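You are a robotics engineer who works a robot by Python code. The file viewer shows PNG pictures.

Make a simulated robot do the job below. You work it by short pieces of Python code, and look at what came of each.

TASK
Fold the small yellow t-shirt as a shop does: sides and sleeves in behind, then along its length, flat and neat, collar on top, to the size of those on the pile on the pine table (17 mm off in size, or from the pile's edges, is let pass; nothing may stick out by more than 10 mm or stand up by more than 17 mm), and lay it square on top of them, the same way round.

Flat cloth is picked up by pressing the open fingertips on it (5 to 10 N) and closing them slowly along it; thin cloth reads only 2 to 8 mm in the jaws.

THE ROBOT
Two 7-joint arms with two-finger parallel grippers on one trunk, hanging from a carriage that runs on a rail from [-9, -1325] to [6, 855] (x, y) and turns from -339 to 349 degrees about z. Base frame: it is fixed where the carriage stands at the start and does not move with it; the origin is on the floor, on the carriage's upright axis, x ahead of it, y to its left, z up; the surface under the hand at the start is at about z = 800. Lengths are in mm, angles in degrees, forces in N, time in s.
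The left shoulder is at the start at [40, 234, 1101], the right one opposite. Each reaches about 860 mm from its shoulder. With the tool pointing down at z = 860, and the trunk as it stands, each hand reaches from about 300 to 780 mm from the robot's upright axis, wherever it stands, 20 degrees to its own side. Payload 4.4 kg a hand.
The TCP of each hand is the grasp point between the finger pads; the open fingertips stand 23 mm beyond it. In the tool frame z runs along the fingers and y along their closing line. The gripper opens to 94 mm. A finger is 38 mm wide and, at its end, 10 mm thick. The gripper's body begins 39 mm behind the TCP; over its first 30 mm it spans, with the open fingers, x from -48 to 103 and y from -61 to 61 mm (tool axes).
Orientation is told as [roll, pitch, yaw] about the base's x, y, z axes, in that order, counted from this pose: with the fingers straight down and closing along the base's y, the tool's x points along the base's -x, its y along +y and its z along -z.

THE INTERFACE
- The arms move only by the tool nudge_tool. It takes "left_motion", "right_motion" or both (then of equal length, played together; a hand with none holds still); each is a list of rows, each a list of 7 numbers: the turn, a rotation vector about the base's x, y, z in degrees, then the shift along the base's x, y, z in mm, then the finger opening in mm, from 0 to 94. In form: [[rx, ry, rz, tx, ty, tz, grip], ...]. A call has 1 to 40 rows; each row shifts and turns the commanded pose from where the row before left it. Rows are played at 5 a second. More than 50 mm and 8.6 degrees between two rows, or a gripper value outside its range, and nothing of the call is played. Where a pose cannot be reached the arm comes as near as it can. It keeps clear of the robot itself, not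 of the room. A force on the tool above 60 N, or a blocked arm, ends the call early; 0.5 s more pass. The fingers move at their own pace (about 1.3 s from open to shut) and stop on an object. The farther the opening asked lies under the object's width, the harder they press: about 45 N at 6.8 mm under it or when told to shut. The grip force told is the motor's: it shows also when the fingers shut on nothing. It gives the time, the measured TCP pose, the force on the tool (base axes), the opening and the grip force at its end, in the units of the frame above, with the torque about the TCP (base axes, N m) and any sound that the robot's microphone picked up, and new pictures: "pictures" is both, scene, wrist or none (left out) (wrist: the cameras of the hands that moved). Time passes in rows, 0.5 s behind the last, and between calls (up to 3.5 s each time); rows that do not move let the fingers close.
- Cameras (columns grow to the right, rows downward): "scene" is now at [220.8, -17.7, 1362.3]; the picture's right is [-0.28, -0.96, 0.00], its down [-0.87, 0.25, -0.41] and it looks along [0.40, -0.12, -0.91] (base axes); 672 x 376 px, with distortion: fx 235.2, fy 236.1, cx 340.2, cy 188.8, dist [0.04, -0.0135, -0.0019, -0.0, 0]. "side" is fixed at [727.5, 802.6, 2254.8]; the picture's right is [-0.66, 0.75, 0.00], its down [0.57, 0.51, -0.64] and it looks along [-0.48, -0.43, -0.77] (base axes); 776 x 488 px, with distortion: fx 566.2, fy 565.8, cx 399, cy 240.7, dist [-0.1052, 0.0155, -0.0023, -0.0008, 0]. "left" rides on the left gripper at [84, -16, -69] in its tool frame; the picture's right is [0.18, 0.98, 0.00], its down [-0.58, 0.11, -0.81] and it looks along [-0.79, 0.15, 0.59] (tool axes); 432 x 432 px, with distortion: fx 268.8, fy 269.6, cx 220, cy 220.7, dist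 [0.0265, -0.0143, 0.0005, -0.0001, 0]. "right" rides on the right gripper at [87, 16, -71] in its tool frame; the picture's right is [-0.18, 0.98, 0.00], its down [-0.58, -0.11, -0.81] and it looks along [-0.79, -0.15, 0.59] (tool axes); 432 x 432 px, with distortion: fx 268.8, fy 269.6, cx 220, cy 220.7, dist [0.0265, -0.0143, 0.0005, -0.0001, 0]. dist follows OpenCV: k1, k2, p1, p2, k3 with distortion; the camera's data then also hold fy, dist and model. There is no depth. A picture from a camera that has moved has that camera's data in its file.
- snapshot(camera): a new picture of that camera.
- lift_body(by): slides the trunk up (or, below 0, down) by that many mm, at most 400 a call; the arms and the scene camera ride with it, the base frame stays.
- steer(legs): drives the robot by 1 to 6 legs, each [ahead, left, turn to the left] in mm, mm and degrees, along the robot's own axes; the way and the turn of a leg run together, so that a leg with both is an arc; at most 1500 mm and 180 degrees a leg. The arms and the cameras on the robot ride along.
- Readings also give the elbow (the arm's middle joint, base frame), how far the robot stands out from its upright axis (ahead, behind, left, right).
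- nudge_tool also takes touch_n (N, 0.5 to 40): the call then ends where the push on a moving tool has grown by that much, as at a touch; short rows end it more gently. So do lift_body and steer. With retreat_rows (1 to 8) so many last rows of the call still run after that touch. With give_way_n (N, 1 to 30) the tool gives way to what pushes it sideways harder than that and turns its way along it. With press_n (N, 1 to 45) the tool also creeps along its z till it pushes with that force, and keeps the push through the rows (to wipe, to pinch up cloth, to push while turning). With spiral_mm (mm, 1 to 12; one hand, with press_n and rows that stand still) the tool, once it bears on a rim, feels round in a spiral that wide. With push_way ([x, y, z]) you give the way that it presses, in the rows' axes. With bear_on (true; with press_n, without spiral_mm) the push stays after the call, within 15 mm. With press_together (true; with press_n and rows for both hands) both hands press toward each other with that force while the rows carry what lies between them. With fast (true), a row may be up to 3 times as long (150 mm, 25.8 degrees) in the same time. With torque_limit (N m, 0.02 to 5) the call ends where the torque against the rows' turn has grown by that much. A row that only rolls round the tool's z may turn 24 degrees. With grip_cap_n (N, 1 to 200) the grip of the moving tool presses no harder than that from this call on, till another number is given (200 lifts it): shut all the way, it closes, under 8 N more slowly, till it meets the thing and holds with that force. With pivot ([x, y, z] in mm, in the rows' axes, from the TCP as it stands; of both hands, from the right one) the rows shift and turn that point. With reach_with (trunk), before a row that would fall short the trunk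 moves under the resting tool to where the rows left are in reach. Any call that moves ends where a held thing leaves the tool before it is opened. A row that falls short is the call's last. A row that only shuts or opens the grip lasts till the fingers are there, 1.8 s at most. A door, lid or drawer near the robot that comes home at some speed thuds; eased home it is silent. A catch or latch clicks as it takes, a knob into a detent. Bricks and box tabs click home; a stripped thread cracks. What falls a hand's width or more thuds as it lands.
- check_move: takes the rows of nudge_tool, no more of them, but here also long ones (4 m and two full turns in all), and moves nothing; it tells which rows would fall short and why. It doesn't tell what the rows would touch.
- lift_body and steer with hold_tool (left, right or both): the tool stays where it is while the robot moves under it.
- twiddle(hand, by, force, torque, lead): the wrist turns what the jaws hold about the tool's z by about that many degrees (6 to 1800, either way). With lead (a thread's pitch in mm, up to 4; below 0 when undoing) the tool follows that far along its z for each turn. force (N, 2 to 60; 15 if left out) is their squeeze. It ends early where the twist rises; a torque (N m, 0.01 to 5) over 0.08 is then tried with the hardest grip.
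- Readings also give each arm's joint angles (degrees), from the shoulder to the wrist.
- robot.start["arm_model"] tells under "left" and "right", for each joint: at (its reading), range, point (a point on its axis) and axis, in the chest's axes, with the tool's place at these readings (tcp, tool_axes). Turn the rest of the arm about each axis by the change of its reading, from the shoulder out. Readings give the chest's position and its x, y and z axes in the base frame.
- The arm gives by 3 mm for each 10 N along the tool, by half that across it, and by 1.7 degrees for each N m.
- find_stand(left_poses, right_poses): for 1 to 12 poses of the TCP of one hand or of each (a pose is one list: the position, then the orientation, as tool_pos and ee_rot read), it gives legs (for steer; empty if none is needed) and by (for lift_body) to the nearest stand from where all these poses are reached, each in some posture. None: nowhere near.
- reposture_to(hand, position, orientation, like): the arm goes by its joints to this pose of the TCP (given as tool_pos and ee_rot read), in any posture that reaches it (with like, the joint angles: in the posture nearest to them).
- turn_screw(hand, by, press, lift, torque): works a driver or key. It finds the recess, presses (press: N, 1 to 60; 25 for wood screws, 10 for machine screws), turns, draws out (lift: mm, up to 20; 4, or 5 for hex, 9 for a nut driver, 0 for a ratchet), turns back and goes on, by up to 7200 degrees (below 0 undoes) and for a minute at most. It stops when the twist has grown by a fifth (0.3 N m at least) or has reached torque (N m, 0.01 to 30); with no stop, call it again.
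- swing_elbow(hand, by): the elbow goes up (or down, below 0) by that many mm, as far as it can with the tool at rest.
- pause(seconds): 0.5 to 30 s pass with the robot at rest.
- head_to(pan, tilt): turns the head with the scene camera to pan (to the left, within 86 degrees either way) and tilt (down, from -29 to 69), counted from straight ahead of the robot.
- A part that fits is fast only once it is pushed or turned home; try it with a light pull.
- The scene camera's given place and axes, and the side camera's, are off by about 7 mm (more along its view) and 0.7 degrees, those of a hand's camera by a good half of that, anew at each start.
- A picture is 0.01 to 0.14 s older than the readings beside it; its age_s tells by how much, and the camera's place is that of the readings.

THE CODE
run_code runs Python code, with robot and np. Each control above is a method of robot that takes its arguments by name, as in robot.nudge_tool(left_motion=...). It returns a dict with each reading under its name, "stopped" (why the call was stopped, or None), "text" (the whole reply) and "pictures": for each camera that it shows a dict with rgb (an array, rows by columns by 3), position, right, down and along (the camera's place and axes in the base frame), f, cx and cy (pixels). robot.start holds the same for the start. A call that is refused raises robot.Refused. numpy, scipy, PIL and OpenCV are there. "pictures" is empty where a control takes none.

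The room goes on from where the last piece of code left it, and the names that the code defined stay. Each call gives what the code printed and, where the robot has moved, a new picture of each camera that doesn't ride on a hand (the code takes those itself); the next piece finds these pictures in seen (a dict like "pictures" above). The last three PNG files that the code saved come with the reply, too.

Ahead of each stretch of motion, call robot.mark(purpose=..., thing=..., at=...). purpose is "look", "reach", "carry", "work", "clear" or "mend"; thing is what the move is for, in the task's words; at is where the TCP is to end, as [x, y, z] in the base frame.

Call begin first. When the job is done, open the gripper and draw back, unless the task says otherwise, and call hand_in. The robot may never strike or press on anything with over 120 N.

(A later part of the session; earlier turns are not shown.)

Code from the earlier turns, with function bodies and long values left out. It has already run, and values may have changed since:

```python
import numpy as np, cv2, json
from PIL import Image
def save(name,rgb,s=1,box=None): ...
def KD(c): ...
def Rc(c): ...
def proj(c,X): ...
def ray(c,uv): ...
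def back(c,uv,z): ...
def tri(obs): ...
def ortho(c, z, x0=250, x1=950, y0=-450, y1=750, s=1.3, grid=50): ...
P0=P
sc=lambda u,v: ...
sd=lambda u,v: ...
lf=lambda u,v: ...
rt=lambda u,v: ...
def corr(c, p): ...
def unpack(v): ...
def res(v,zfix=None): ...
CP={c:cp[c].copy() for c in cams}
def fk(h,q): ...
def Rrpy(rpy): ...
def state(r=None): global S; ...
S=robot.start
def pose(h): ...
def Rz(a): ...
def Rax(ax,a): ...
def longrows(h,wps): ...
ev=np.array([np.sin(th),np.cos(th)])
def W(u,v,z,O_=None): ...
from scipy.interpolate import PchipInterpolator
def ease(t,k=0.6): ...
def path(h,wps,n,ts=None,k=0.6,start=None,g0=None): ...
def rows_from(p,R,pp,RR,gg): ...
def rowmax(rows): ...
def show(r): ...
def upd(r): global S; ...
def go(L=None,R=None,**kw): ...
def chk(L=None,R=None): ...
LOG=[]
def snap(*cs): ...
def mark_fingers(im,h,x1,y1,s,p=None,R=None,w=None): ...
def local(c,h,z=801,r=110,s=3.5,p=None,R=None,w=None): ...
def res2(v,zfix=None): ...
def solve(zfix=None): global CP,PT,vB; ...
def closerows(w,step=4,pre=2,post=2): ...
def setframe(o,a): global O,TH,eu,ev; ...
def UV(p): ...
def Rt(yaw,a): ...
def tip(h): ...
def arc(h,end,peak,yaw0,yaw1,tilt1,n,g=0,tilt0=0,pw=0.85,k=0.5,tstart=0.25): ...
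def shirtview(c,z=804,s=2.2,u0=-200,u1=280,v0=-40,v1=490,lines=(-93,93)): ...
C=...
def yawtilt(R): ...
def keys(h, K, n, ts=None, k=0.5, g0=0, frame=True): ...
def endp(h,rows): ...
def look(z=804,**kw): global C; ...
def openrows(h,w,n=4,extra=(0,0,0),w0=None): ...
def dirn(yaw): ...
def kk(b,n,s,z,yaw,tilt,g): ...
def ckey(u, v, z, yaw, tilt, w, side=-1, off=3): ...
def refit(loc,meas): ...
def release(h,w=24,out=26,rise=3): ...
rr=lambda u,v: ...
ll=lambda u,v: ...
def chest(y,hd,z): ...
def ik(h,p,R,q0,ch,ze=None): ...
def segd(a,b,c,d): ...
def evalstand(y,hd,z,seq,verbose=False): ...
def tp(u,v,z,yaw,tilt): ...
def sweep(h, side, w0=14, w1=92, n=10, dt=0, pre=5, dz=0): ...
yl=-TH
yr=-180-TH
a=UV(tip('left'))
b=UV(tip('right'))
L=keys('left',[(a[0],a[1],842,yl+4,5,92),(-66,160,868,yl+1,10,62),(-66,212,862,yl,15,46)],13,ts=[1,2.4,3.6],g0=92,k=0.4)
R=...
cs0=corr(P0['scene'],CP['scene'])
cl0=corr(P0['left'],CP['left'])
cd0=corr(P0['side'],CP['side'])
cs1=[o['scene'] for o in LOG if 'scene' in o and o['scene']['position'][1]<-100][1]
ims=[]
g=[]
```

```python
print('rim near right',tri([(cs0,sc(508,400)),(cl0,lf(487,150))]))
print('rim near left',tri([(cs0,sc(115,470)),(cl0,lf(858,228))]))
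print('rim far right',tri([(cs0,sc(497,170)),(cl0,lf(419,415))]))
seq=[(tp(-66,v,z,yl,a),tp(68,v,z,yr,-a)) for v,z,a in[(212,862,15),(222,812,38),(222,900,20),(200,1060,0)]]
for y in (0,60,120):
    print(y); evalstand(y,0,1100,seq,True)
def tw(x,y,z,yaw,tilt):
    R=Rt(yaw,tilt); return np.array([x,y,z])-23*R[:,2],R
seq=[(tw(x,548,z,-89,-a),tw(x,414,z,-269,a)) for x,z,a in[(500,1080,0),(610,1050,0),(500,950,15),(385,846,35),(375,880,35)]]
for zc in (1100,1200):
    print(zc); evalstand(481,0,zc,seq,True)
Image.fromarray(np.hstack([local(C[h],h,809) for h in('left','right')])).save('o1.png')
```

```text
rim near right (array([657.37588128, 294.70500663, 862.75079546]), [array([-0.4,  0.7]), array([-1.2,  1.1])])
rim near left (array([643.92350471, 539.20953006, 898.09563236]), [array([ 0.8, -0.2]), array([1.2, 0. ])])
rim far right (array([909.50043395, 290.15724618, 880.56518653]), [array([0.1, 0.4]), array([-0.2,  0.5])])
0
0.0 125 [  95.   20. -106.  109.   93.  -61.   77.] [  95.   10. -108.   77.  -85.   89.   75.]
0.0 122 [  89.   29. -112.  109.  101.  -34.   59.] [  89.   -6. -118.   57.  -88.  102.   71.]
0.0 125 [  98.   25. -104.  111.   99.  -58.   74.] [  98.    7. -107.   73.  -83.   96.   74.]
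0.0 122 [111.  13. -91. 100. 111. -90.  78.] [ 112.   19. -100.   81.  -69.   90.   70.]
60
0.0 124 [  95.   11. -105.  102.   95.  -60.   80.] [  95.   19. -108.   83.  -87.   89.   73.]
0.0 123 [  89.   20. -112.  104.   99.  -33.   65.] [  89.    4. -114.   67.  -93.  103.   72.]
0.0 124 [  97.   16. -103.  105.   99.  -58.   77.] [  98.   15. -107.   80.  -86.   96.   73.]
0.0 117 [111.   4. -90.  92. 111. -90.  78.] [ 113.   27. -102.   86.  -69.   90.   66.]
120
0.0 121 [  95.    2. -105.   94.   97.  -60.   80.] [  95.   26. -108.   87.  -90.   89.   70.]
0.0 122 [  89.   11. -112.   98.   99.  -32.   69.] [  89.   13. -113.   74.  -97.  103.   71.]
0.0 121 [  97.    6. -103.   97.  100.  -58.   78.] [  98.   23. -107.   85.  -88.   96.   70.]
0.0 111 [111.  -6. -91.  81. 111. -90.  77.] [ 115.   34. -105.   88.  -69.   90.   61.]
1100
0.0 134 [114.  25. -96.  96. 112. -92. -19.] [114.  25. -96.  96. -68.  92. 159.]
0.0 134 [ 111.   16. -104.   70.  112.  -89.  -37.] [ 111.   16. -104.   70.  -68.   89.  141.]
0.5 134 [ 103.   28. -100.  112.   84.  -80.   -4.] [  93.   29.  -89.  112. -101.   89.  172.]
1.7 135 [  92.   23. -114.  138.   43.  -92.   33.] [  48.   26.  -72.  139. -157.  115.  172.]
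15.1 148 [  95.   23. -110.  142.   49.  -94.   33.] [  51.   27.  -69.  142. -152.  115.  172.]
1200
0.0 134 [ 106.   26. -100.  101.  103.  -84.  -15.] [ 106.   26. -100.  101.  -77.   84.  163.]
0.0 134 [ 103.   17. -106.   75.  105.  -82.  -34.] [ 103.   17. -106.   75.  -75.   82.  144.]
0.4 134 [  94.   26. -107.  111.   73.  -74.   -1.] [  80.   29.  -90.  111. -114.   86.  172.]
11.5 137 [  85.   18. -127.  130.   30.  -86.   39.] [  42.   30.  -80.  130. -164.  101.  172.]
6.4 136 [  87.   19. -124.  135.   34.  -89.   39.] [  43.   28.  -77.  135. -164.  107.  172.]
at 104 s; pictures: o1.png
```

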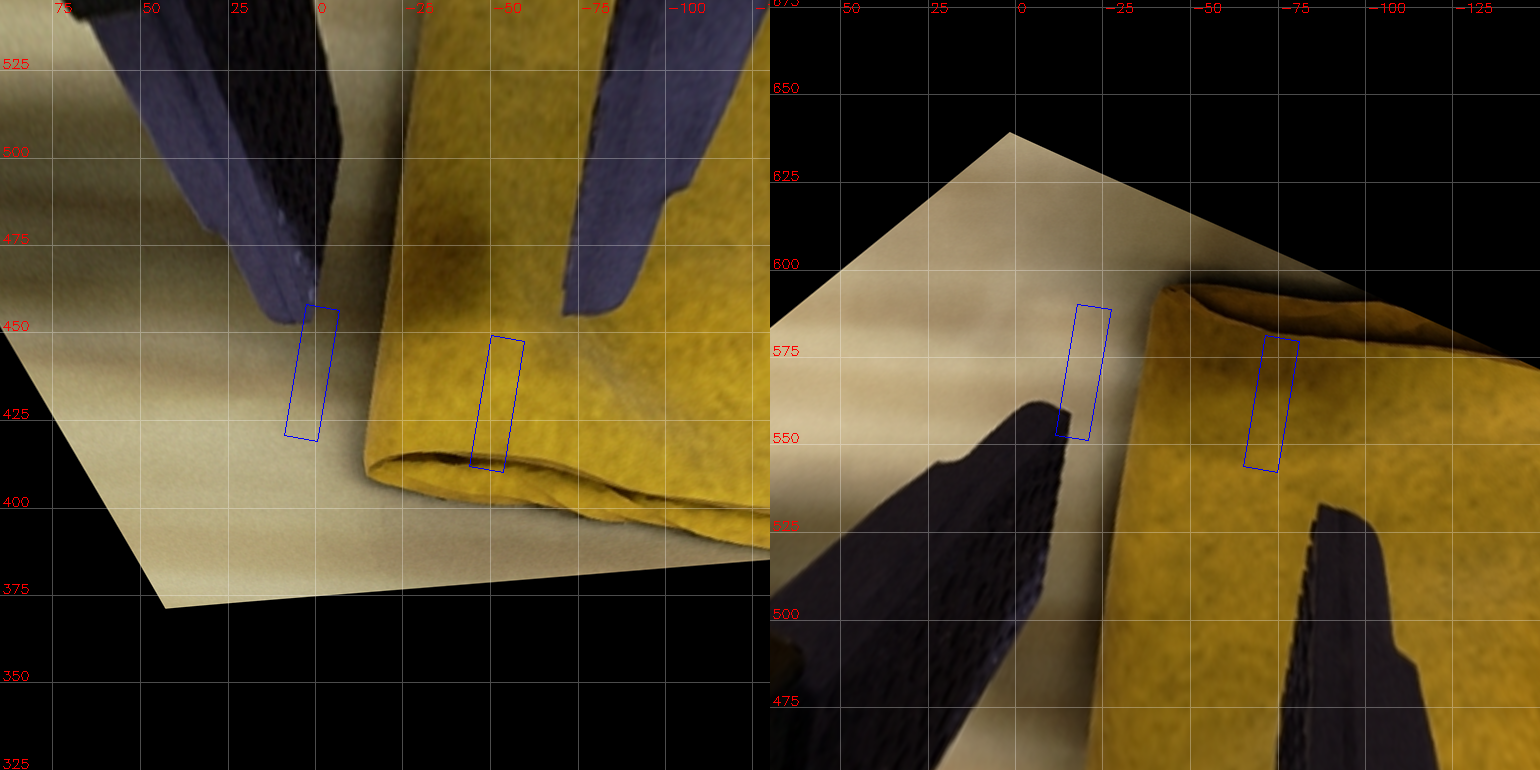

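```python
for tl in (20,32):
    seq=[(tw(x,548,z,-89,-a),tw(x,414,z,-269,a)) for x,z,a in[(610,1060,0),(500,950,tl*.4),(385,846,tl),(370,885,tl)]]
    for zc in (1100,1180):
        for y,hd in[(560,-20),(620,-20),(560,-30),(620,-30),(680,-30),(620,-40),(700,-40),(760,-40),(700,-50),(780,-50)]:
            print(tl,zc,y,hd,evalstand(y,hd,zc,seq))
```

```text
20 1100 560 -20 [  0.4 133.8   0. ]
20 1100 620 -20 [  0.  133.8   0. ]
20 1100 560 -30 [ 19.7 113.3   0. ]
20 1100 620 -30 [  4.5 133.8   0. ]
20 1100 680 -30 [  4.5 133.6   2. ]
20 1100 620 -40 [ 40.8 118.7   0. ]
20 1100 700 -40 [ 35.8 133.8   0. ]
20 1100 760 -40 [ 40.  133.8   0. ]
20 1100 700 -50 [ 73.9 133.8   0. ]
20 1100 780 -50 [ 75.2 133.8   0. ]
20 1180 560 -20 [  0.3 133.8   0. ]
20 1180 620 -20 [1.000e-01 1.338e+02 0.000e+00]
20 1180 560 -30 [  4.2 132.3   0. ]
20 1180 620 -30 [1.000e-01 1.338e+02 0.000e+00]
20 1180 680 -30 [  0.2 133.8   1.1]
20 1180 620 -40 [ 33.9 133.8   0. ]
20 1180 700 -40 [ 28.  133.8   0. ]
20 1180 760 -40 [ 31.8 133.6   0. ]
20 1180 700 -50 [ 67.7 133.8   0. ]
20 1180 780 -50 [ 68.3 133.8   0. ]
32 1100 560 -20 [  3.5 130.    0. ]
32 1100 620 -20 [  0.2 133.8   0. ]
32 1100 560 -30 [31.8 97.1  0. ]
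32 1100 620 -30 [  4.5 133.9   0. ]
32 1100 680 -30 [  4.5 133.6   2. ]
32 1100 620 -40 [ 40.8 107.2   0. ]
32 1100 700 -40 [ 35.8 133.8   0. ]
32 1100 760 -40 [ 40.  133.8   0. ]
32 1100 700 -50 [ 73.9 133.8   0. ]
32 1100 780 -50 [ 75.2 133.8   0. ]
32 1180 560 -20 [  0.3 133.8   0. ]
32 1180 620 -20 [  0.2 133.8   0. ]
32 1180 560 -30 [  8.9 123.9   0. ]
32 1180 620 -30 [1.000e-01 1.338e+02 0.000e+00]
32 1180 680 -30 [1.000e-01 1.338e+02 3.000e-01]
32 1180 620 -40 [ 33.9 133.9   0. ]
32 1180 700 -40 [ 28.  133.8   0. ]
32 1180 760 -40 [ 31.8 133.6   0. ]
32 1180 700 -50 [ 67.7 133.8   0. ]
32 1180 780 -50 [ 68.3 133.8   0. ]
at 104 s; pictures: none, as the robot has not moved
```

```python
tl=28
seq=[(tw(x,548,z,-89,-a),tw(x,414,z,-269,a)) for x,z,a in[(610,1060,0),(500,950,tl*.4),(385,846,tl),(370,885,tl)]]
for y,hd,zc in[(680,-20,1130),(720,-20,1130),(760,-20,1130),(690,-25,1130),(730,-25,1130),(730,-25,1180)]:
    print(y,hd,zc); evalstand(y,hd,zc,seq,True)
```

```text
680 -20 1130
0.0 134 [ 110.   17. -105.   70.  111.  -88.  -19.] [ 110.    4. -114.   49.  -60.   87.  109.]
0.0 134 [ 100.   22. -102.  103.   86.  -82.   13.] [ 101.   27. -104.   98.  -91.   72.  140.]
0.0 134 [  90.   10. -112.  121.   59.  -91.   47.] [  91.   40. -114.  129. -134.   64.  171.]
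0.0 134 [  93.   10. -108.  124.   64.  -95.   48.] [  95.   43. -112.  133. -129.   67.  170.]
720 -20 1130
0.0 134 [ 109.   10. -107.   62.  113.  -88.  -20.] [ 110.    6. -116.   47.  -59.   87.  105.]
0.0 134 [ 100.   16. -102.   97.   87.  -82.   12.] [ 101.   31. -105.   97.  -90.   71.  135.]
0.0 134 [  90.    5. -111.  114.   61.  -90.   45.] [  91.   47. -114.  127. -133.   61.  164.]
0.0 134 [  93.    4. -107.  117.   65.  -94.   46.] [  95.   49. -112.  132. -128.   64.  163.]
760 -20 1130
0.0 134 [ 110.    3. -111.   52.  117.  -87.  -24.] [ 110.    8. -120.   44.  -57.   87.   99.]
0.0 134 [ 100.    9. -102.   89.   89.  -81.   11.] [ 101.   35. -106.   95.  -89.   71.  129.]
0.0 134 [  90.   -0. -110.  106.   63.  -89.   42.] [  91.   52. -114.  125. -130.   57.  156.]
0.0 134 [  93.   -1. -106.  109.   67.  -92.   43.] [  96.   55. -113.  130. -126.   60.  155.]
690 -25 1130
0.0 134 [ 110.   23. -106.   75.  110.  -88.  -15.] [ 111.   -7. -127.   37.  -46.   86.   99.]
0.0 134 [ 100.   27. -103.  106.   86.  -83.   16.] [ 100.   22. -104.   93.  -89.   71.  135.]
0.0 134 [  90.   13. -112.  122.   59.  -92.   50.] [  91.   36. -113.  125. -132.   62.  166.]
0.0 134 [  93.   13. -108.  125.   64.  -96.   51.] [  94.   38. -110.  129. -127.   65.  166.]
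730 -25 1130
0.0 134 [ 110.   17. -107.   68.  112.  -88.  -16.] [ 111.   -6. -134.   34.  -40.   86.   93.]
0.0 134 [ 100.   21. -103.  100.   87.  -82.   15.] [ 100.   25. -105.   92.  -88.   71.  130.]
0.0 134 [  90.    8. -111.  115.   61.  -91.   48.] [  91.   42. -113.  123. -130.   58.  160.]
0.0 134 [  93.    8. -107.  118.   66.  -95.   49.] [  95.   44. -111.  128. -125.   61.  159.]
730 -25 1180
0.0 134 [ 106.   18. -107.   70.  108.  -84.  -15.] [ 107.   -3. -126.   39.  -51.   82.   98.]
0.0 134 [  96.   20. -106.   99.   82.  -79.   16.] [  96.   25. -107.   91.  -92.   67.  131.]
0.0 134 [  87.    7. -116.  112.   57.  -87.   49.] [  86.   40. -116.  120. -137.   55.  162.]
0.0 134 [  90.    6. -113.  116.   61.  -91.   50.] [  90.   43. -114.  125. -133.   58.  161.]
at 104 s; pictures: none, as the robot has not moved
```

```python
robot.mark(purpose='reach',thing='folded yellow t-shirt: folded end',at=list(pose('right')[0]))
r=upd(robot.steer(legs=[[0,140,0]],hold_tool='both')); show(r)
robot.mark(purpose='look',thing='room beside the pile',at=list(pose('right')[0]))
r=upd(robot.head_to(pan=45,tilt=42)); 
C=snap('scene'); save('a.png',C['scene']['rgb'],2.4)
Image.fromarray(ortho(C['scene'],800,-200,1200,300,1700,0.8,100)).save('o1.png')
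```

```text
stopped: None t 107.6
left [434.6, -20.9, 883.6] [-15.2, -0.3, -9.4] F [1.0, -2.2, -0.8] w 45.6 gf 0.1 q [86.3, 17.4, -95.2, 106.3, 87.3, -70.0, 79.5] elb [406.0, 345.0, 1071.0]
right [567.4, -42.4, 883.9] [15.2, -0.2, 170.3] F [-0.7, 0.1, -0.1] w 46.5 gf 0.0 q [93.4, 14.8, -104.9, 80.3, -88.3, 91.4, 74.2] elb [409.0, -272.9, 1112.0]
chest [0.0, 28.9, 1097.9] [-1.1, 29.9, -0.3]
at 109 s; pictures: scene, side, a.png, o1.png
```

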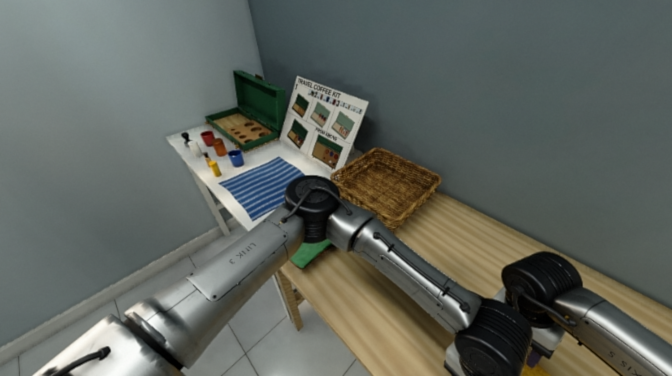

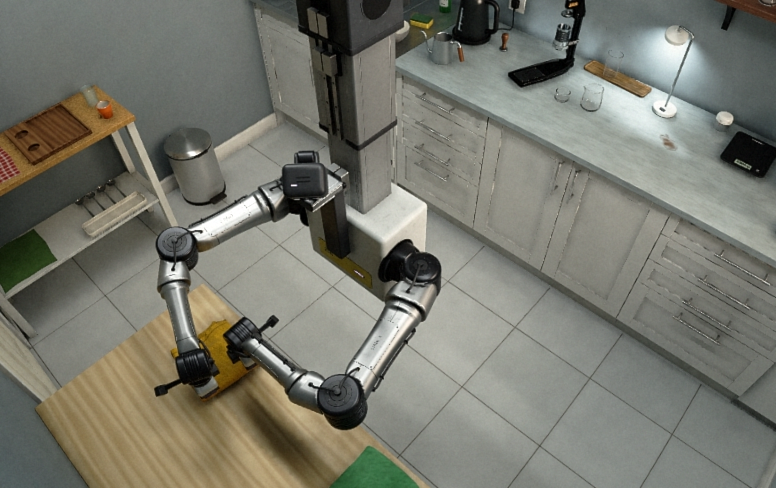

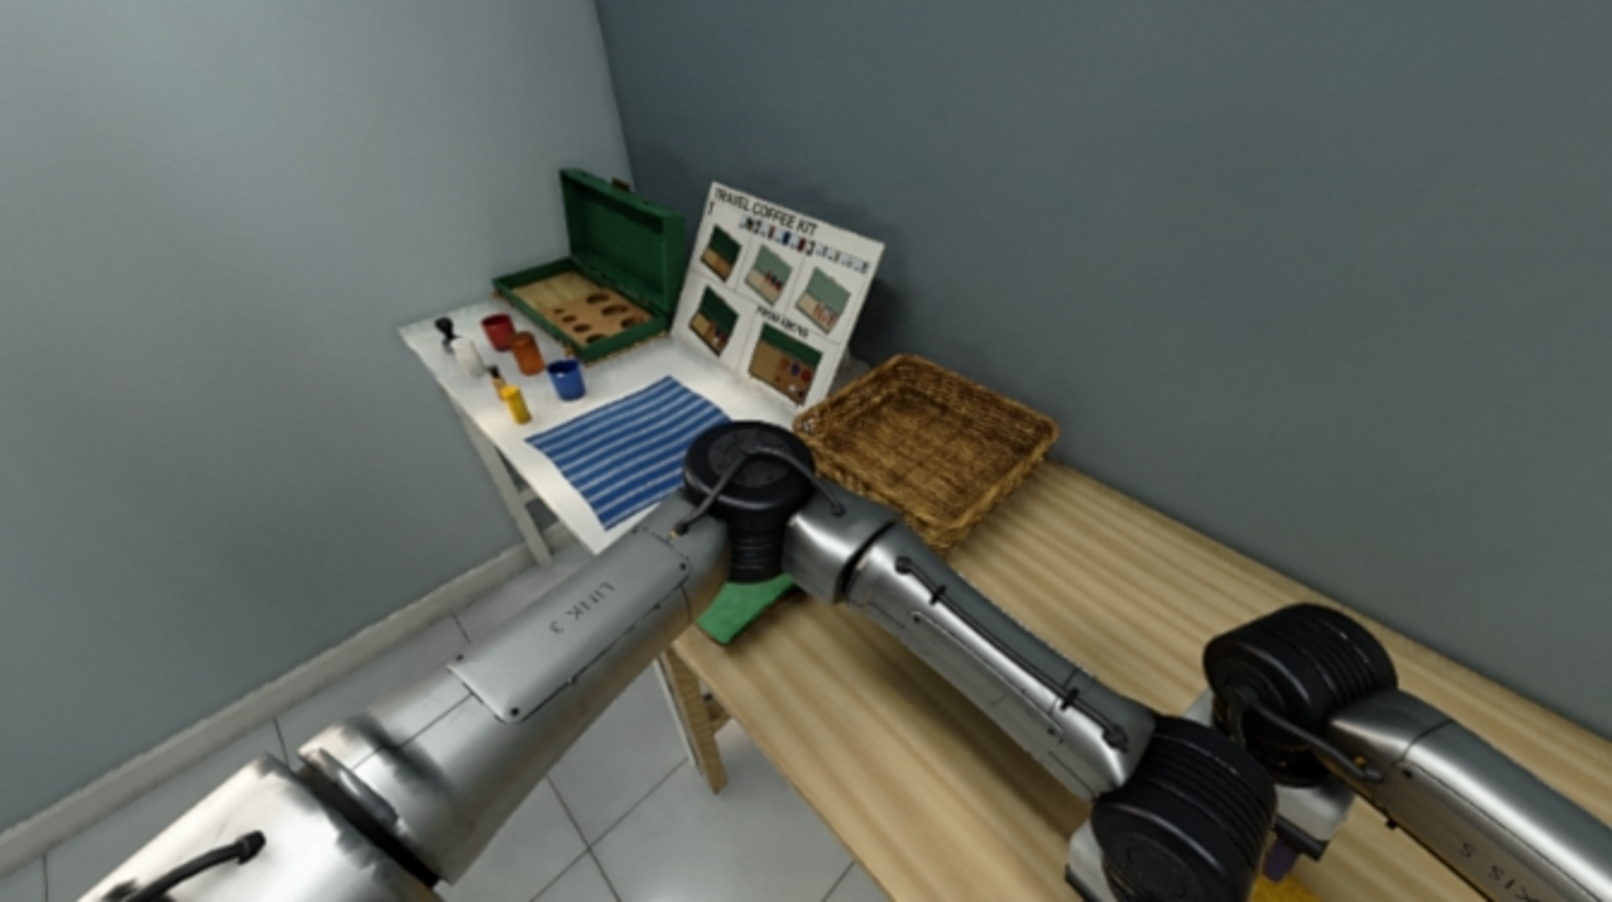

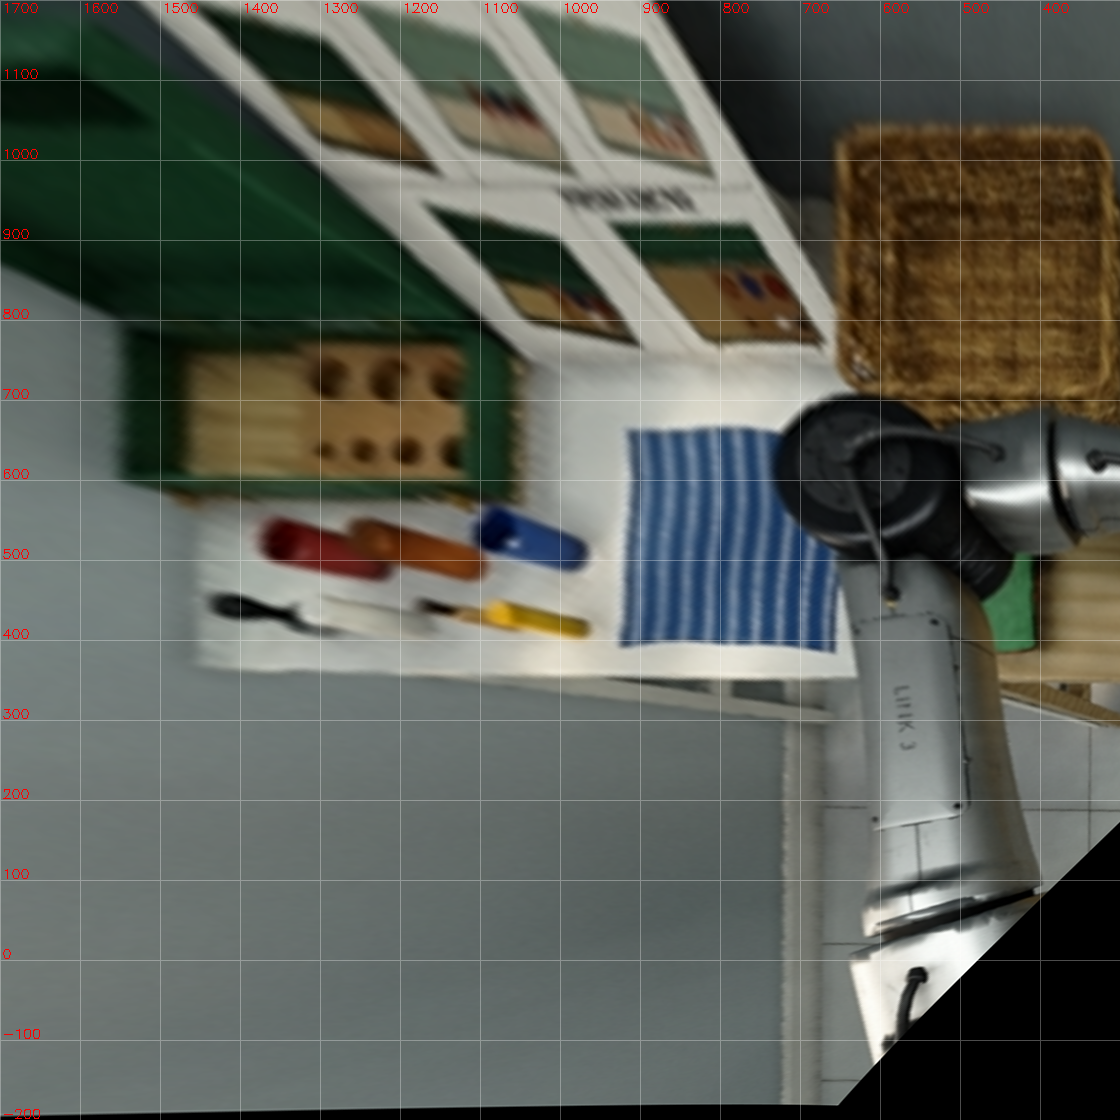

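```python
r=upd(robot.head_to(pan=-15,tilt=66))
print(UV([409,-14]),UV([594,-41]),UV([435,-18.5]),UV([567,-36]))
uc=(UV([409,-14])[0]+UV([594,-41])[0])/2; vL=UV([435,-18.5])[1]; vR=UV([567,-36])[1]
L=keys('left',[ckey(uc-68,vL+14,835,yl,28,36,side=1,off=0),ckey(uc-68,vL+8,809,yl,36,32,side=1,off=0)],9,ts=[1,2],g0=46)
R=keys('right',[ckey(uc+68,vR+14,835,yr,-28,36,side=-1,off=0),ckey(uc+68,vR+8,809,yr,-36,32,side=-1,off=0)],9,ts=[1,2],g0=46)
if chk(L,R):
    robot.mark(purpose='reach',thing='folded yellow t-shirt: folded end',at=endp('right',R))
    r=go(L,R); C=snap('left','right','scene','side')
    save('lr.png',np.hstack([C['left']['rgb'][60:280,100:340],C['right']['rgb'][60:280,100:340]]),3.4)
    for h,sg in(('left',1),('right',-1)):
        q=tip(h)+sg*S[h+'_gripper_width']/2*pose(h)[1][:,1]; print(h,UV(q),q[2])
```

```text
[-93.44539835 217.76852134] [ 93.47184805 221.76138989] [-67.05919162 217.63400542] [ 66.01667621 222.22349336]
L (np.float64(3.2), np.float64(6.9))
R (np.float64(3.2), np.float64(7.0))
every row is in reach
stopped: None t 113.2
left [435.4, -10.3, 836.9] [-36.1, 0.0, -9.5] F [0.2, -2.5, 0.7] w 32.5 gf 0.1 q [73.2, 26.3, -90.9, 107.4, 86.2, -52.5, 67.5] elb [375.0, 401.0, 997.0]
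right [570.3, -28.8, 836.7] [36.0, -0.2, 170.5] F [-0.4, 0.4, 2.5] w 33.5 gf 0.1 q [89.7, 1.5, -114.0, 65.2, -90.8, 102.5, 71.9] elb [415.0, -188.0, 1083.0]
chest [0.0, 28.9, 1097.9] [-1.1, 30.0, -0.3]
left [-68.02173973 225.36542952] 808.7417918633535
right [ 67.98011049 229.902314  ] 808.2473794976343
at 113 s; pictures: scene, side, lr.png
```

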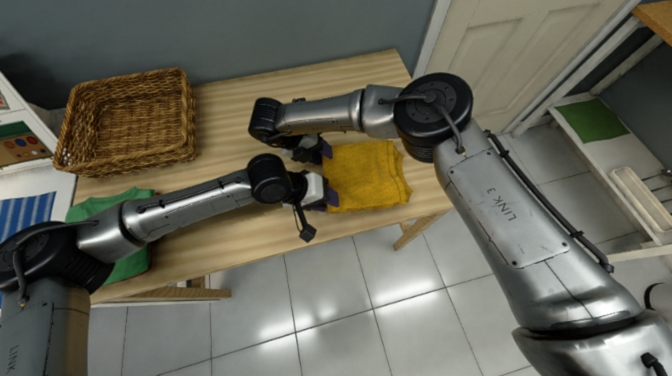

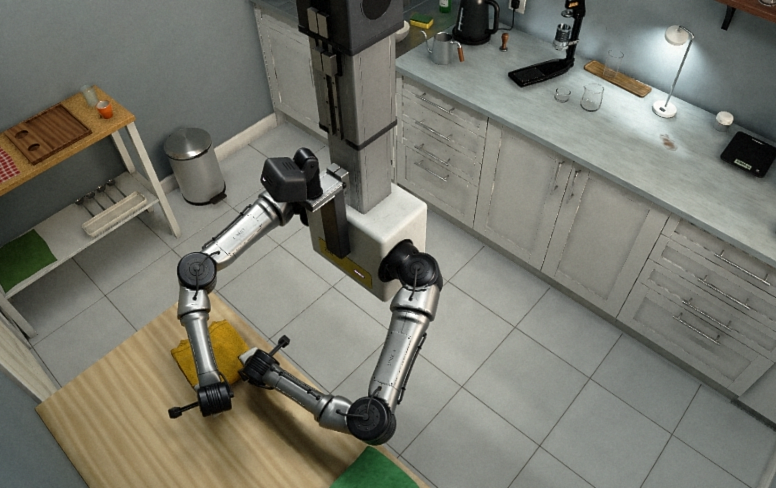

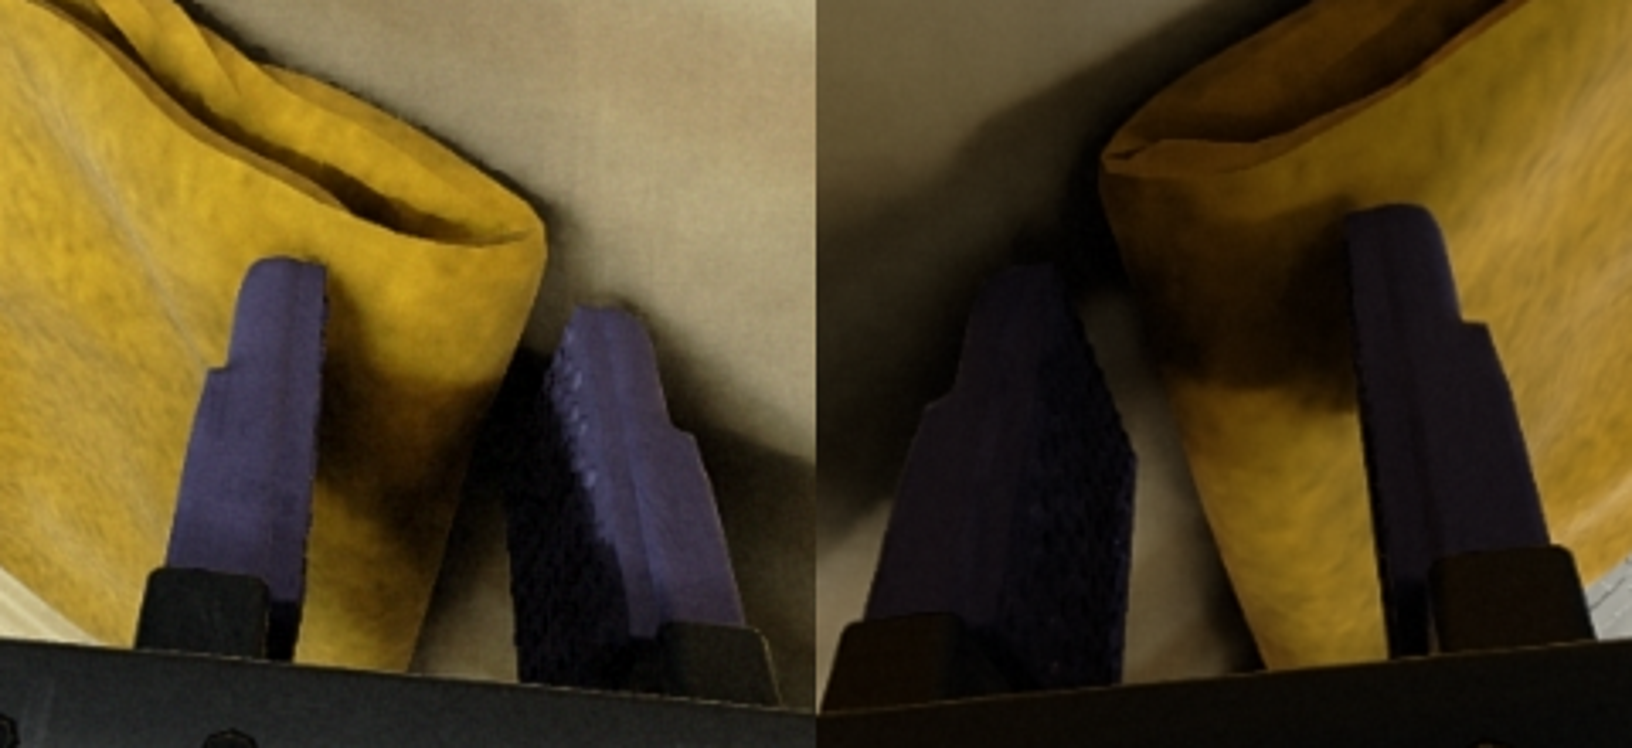

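```python
e=[0.1,0.18,0.22,0.22,0.18,0.1]
rows=[[0,0,0,0,0,-1,33]]*2+[[0,0,0,0,0,0,33]]*2+[[0,0,0,float(-17*ev[0]*a),float(-17*ev[1]*a),0,33] for a in e]
r=go(rows,rows,press_n=3,push_way=[0,0,-1])
def closeup():
    global C
    C=snap('left','right','scene','side')
    save('lr.png',np.hstack([C['left']['rgb'][40:280,100:340],C['right']['rgb'][40:280,100:340]]),3.4)
    for h,sg in(('left',1),('right',-1)):
        q=tip(h)+sg*S[h+'_gripper_width']/2*pose(h)[1][:,1]; print(h,UV(q),q[2])
closeup()
Image.fromarray(shirtview(C['scene'],810,u0=-160,u1=160,v0=-60,v1=330,s=3)).save('o1.png')
```

```text
stopped: None t 115.7
left [433.0, -24.9, 834.4] [-35.7, 0.0, -9.5] F [-0.4, 2.1, 1.8] w 32.5 gf 0.6 q [73.0, 24.0, -91.1, 106.4, 84.7, -52.7, 69.3] elb [380.0, 386.0, 994.1]
right [567.9, -43.7, 834.8] [35.8, -0.1, 170.6] F [-0.9, 1.5, 2.0] w 33.5 gf 0.4 q [90.1, 4.1, -114.3, 68.4, -91.3, 101.8, 72.6] elb [415.0, -205.0, 1086.0]
chest [0.3, 29.8, 1097.9] [-1.1, 30.0, -0.3]
left [-67.97219652 210.76615742] 806.2395341969515
right [ 68.12878547 214.90984492] 806.3475344428479
at 116 s; pictures: scene, side, lr.png, o1.png
```

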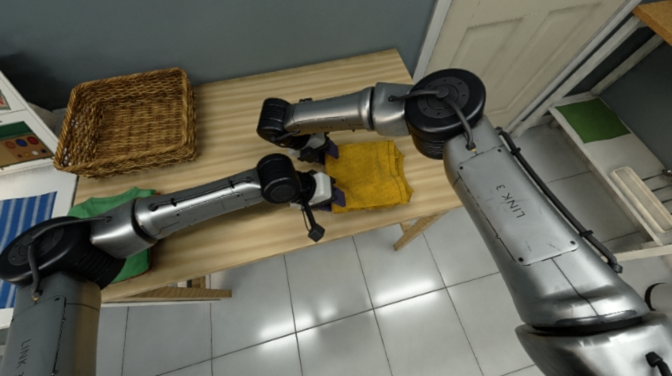

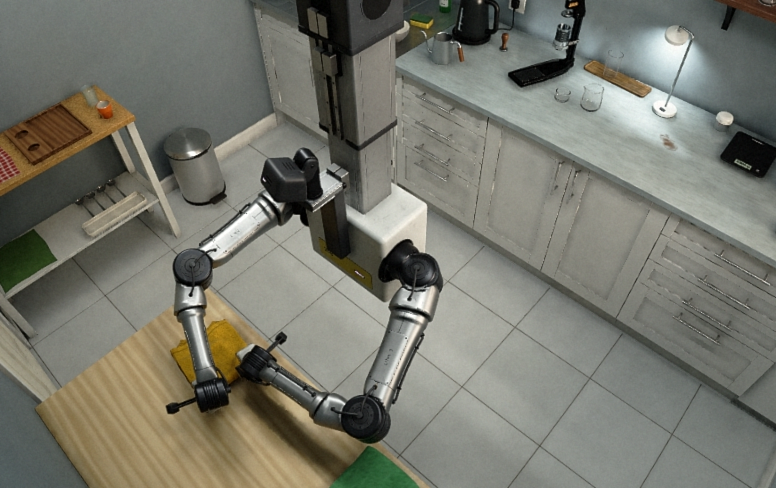

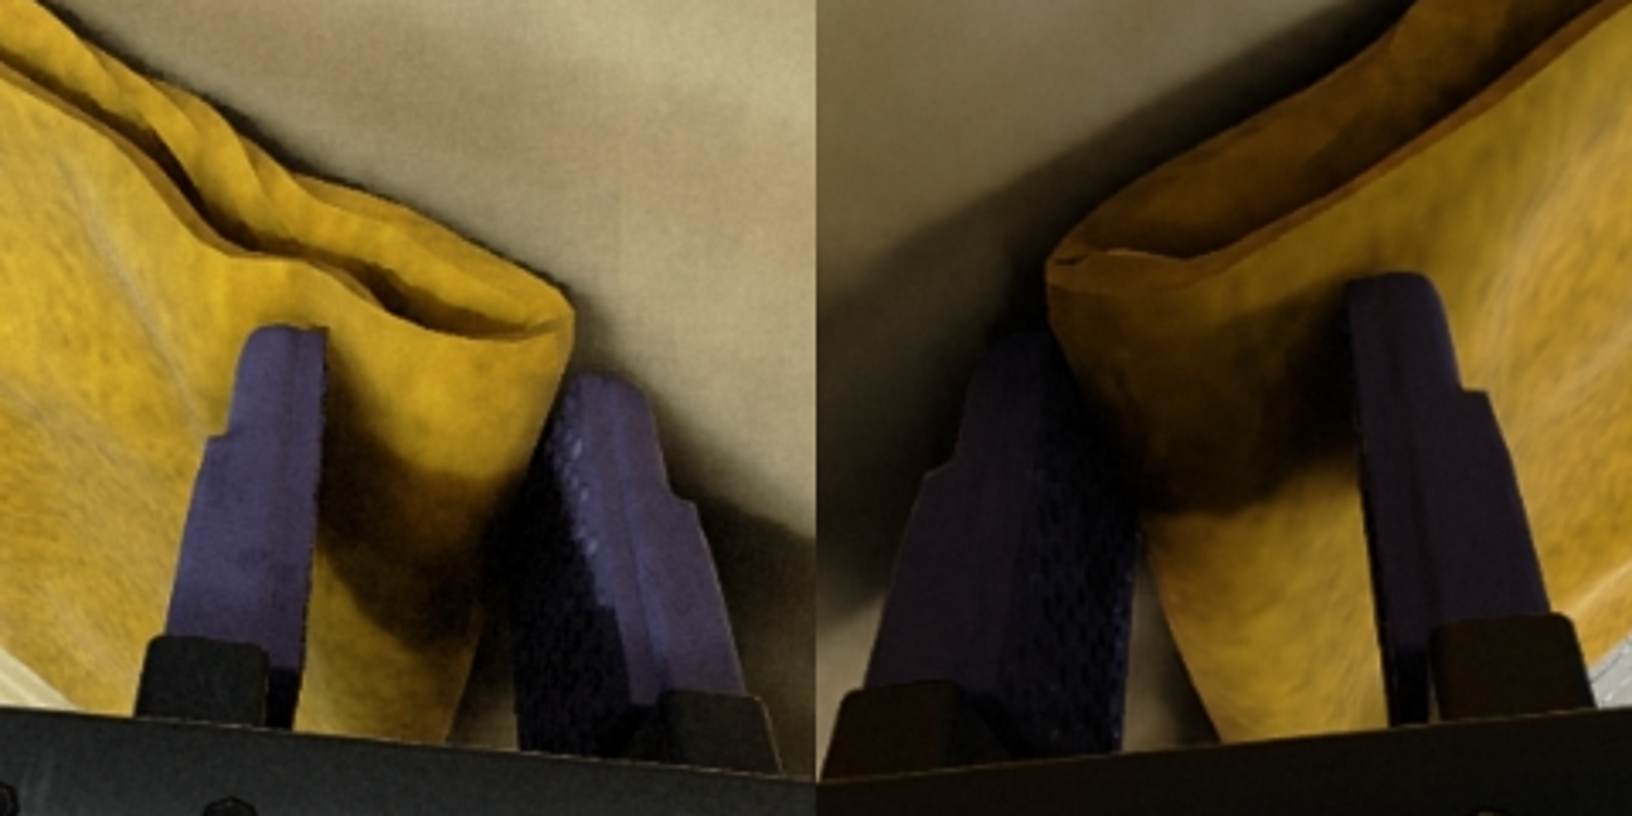

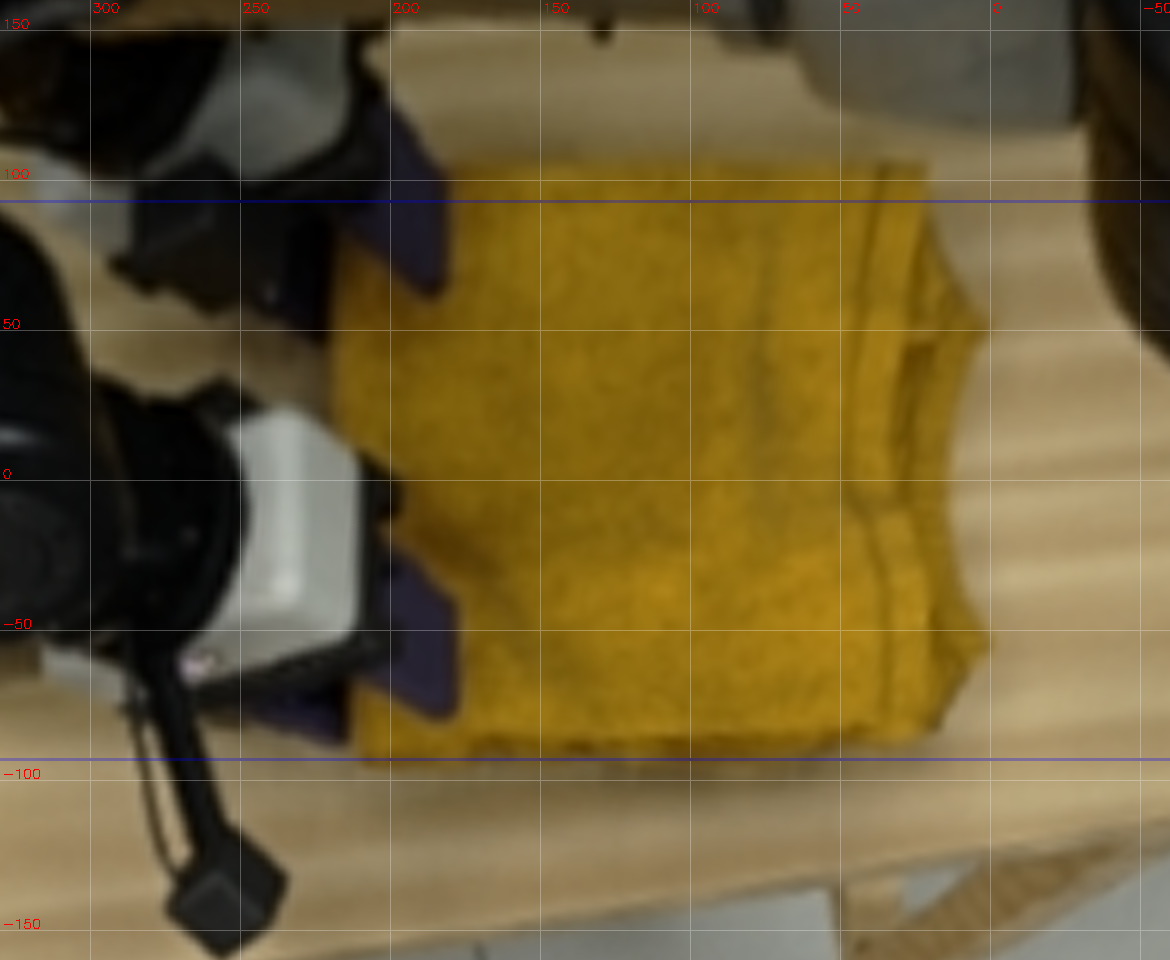

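```python
def scoop(h,sg,yaw,tilt1=25):
    p,R=pose(h); w0=S[h+'_gripper_width']; q=tip(h)+sg*w0/2*R[:,1]; u,v=UV(q); t0=abs(yawtilt(R)[1])
    tl=[t0+(tilt1-t0)*a for a in(.25,.55,.85,1)]+[tilt1]*10
    gs=[33]*4+[29,25,21,17,13,9,5,0,0,0]
    ws=[33]*5+[29,25,21,17,13,9,6,6,6]
    RR=[];pp=[]
    for t,w in zip(tl,ws):
        Q=Rt(yaw,sg*t); z=q[2]-10*np.sin(np.radians(t0))+10*np.sin(np.radians(t))
        pp.append(W(u,v,z)-sg*w/2*Q[:,1]-23*Q[:,2]); RR.append(Q)
    return rows_from(p,R,pp,RR,gs)
L=scoop('left',1,yl); R=scoop('right',-1,yr)
if chk(L,R):
    r=go(L,R); closeup()
    Image.fromarray(shirtview(C['scene'],810,u0=-160,u1=160,v0=-60,v1=330,s=3)).save('o1.png')
```

```text
L (np.float64(3.2), np.float64(2.0))
R (np.float64(3.2), np.float64(2.0))
every row is in reach
stopped: None t 119.4
left [434.8, -21.3, 829.4] [-26.0, -0.2, -9.6] F [1.4, -2.0, 5.6] w 7.8 gf 43.5 q [76.4, 21.3, -94.0, 105.7, 82.2, -59.8, 73.8] elb [390.0, 370.0, 1011.0]
right [569.8, -39.0, 829.4] [25.5, 0.3, 170.2] F [-1.7, -3.1, 7.7] w 7.8 gf 23.3 q [89.3, 8.1, -110.5, 72.4, -91.6, 94.6, 74.1] elb [414.0, -230.0, 1083.0]
chest [0.6, 28.4, 1098.0] [-1.1, 30.0, -0.3]
left [-66.72321658 208.26218879] 807.0182258208999
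right [ 69.36170631 213.3461572 ] 806.9618527631876
at 119 s; pictures: scene, side, lr.png, o1.png
```

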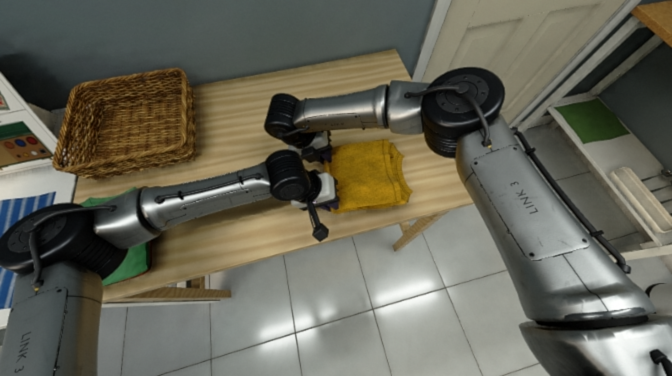

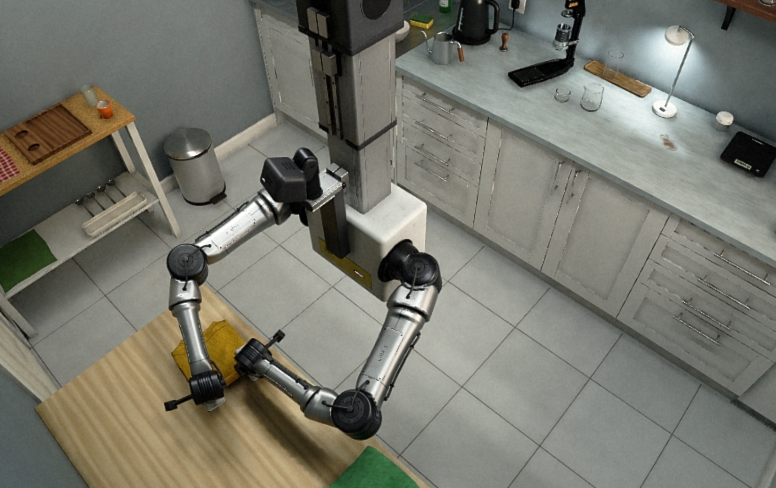

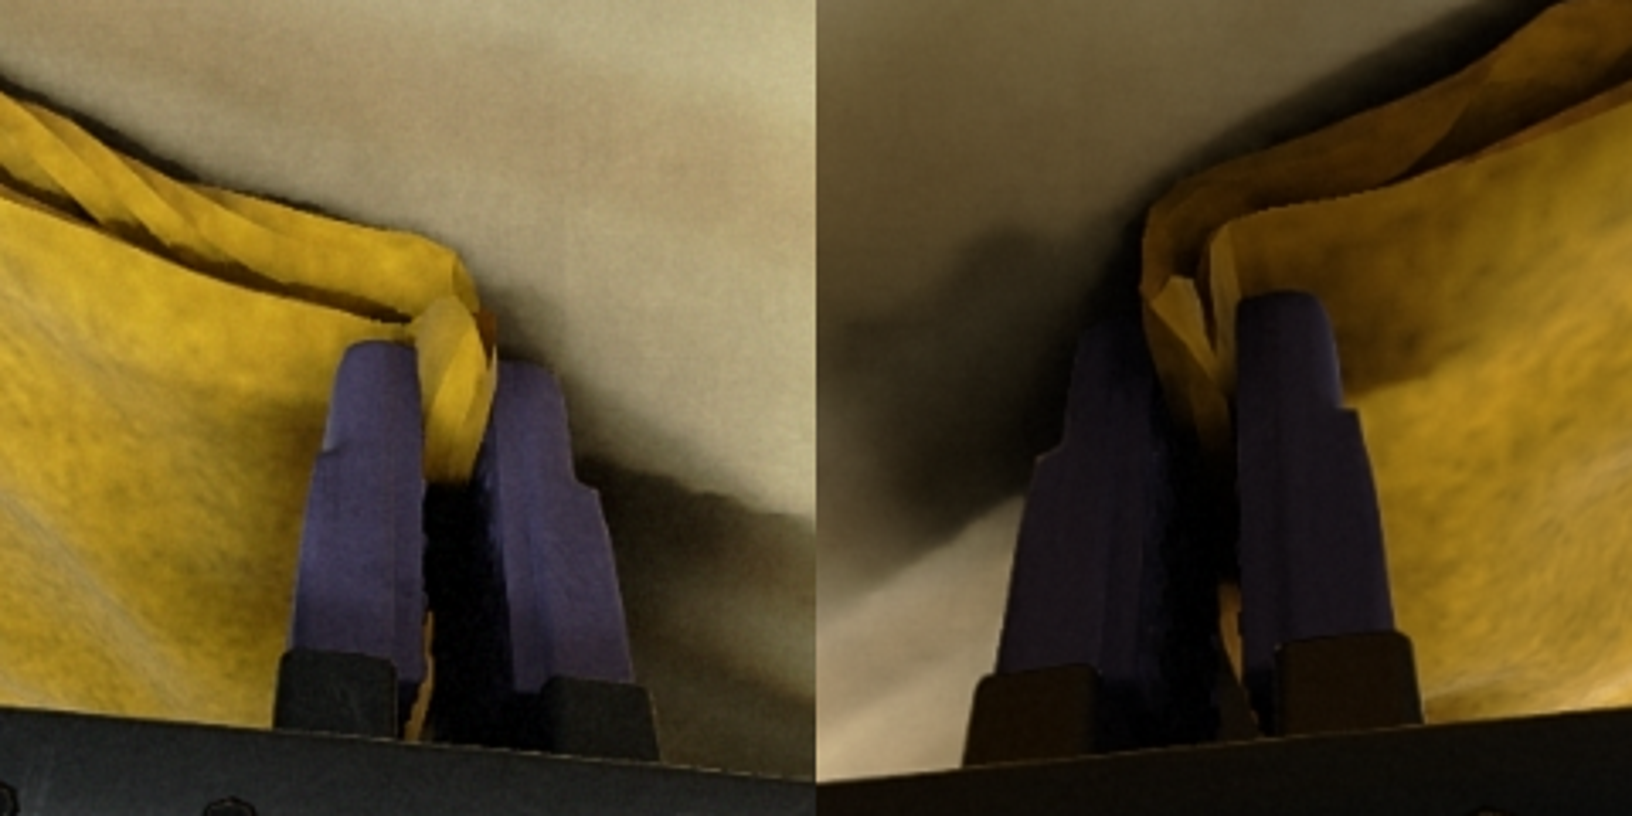

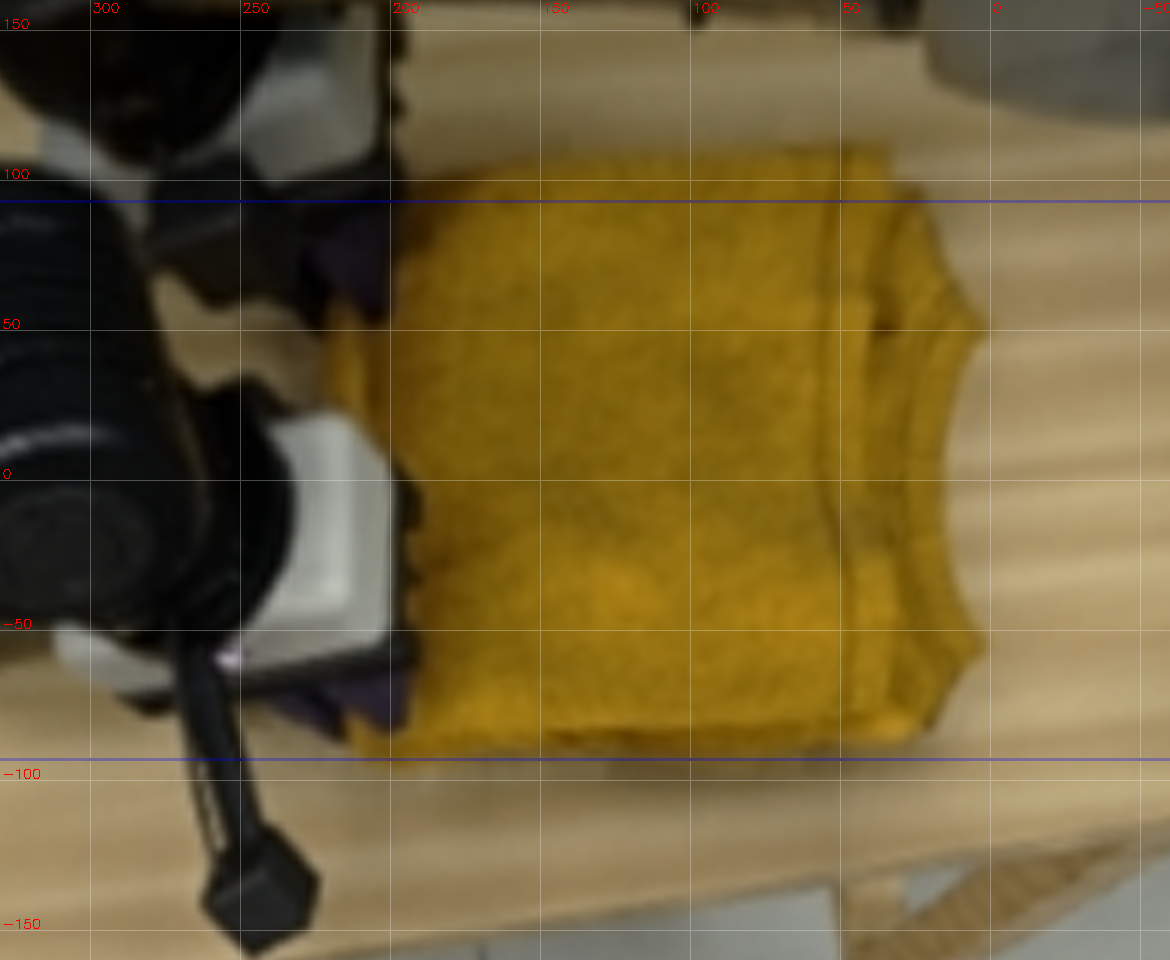

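```python
def pairrows(K,n,ts=None,k=0.5,g=0):
    # K rows: x,y,z of the midpoint between the fingertips, yaw of the left hand, tilt of the left hand, spacing
    tl,tr=tip('left'),tip('right'); m=(tl+tr)/2; d=tr-tl
    yaw0=np.degrees(np.arctan2(d[1],d[0])); (yL,aL),(yR,aR)=yawtilt(pose('left')[1]),yawtilt(pose('right')[1])
    oL=(yL-yaw0+180)%360-180; oR=(yR+180-yaw0+180)%360-180
    A=np.vstack([np.r_[m,yaw0,(aL-aR)/2,np.linalg.norm(d[:2])],np.array(K,float)])
    ts=np.linspace(0,1,len(A)) if ts is None else np.r_[0,ts]/ts[-1]
    t=np.clip(ease(np.arange(1,n+1)/n,k),0,1)
    B=PchipInterpolator(ts,A)(t) if len(A)>2 else A[0]+t[:,None]*(A[1]-A[0])
    out=[]
    for h,sg,o in(('left',-1,oL),('right',1,oR)):
        RR=[Rt(b[3]+o-(180 if sg>0 else 0),-sg*b[4]) for b in B]
        pp=[b[:3]+sg*b[5]/2*np.array([np.cos(np.radians(b[3])),np.sin(np.radians(b[3])),0])-23*Q[:,2] for b,Q in zip(B,RR)]
        out.append(rows_from(*pose(h),pp,RR,[g]*n))
    return out
tl,tr=tip('left'),tip('right'); m=(tl+tr)/2; SP=np.linalg.norm((tr-tl)[:2]); y0=np.degrees(np.arctan2(*(tr-tl)[1::-1])); print(m,SP,y0)
e3=np.r_[ev,0]
K=[tuple(m-12*e3+[0,0,45])+(y0,22,SP),tuple(m-55*e3+[0,0,140])+(y0,10,SP),tuple(m-85*e3+[0,0,235])+(y0-3,0,SP),(545,-95,1078,-35,0,SP),(612,-22,1080,-69,0,SP)]
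L,R=pairrows(K,34,ts=[3,7.5,12.5,18,24],k=0.45)
if chk(L,R):
    robot.mark(purpose='carry',thing='folded yellow t-shirt',at=endp('right',R))
    r=go(L[:18],R[:18]); Lrest,Rrest=L[18:],R[18:]
    C=snap('left','right','scene','side')
    save('lr.png',np.hstack([C['left']['rgb'],C['right']['rgb']]),1.8)
    save('o1.png',C['scene']['rgb'],4,(200,60,500,290)); save('o2.png',C['side']['rgb'],6,(110,250,330,440))
```

```text
[500.70571704 -40.01457188 808.68434295] 136.164187792943 -7.393654861322737
L (np.float64(4.7), np.float64(20.6))
R (np.float64(4.7), np.float64(20.9))
every row is in reach
stopped: None t 123.5
left [419.4, -109.3, 1066.7] [0.6, 0.2, -13.1] F [2.2, 0.6, -0.7] w 7.1 gf 40.5 q [104.8, -2.7, -85.2, 87.8, 104.8, -95.1, 78.8] elb [400.0, 214.0, 1195.0]
right [552.4, -135.7, 1067.1] [-0.4, 0.1, 167.1] F [-0.1, 1.3, -0.2] w 7.4 gf 22.0 q [106.7, 34.5, -93.3, 91.7, -76.0, 95.3, 70.3] elb [352.0, -392.0, 1189.0]
chest [-0.1, 29.1, 1097.4] [-1.1, 30.0, -0.3]
at 124 s; pictures: scene, side, lr.png, o1.png, o2.png
```

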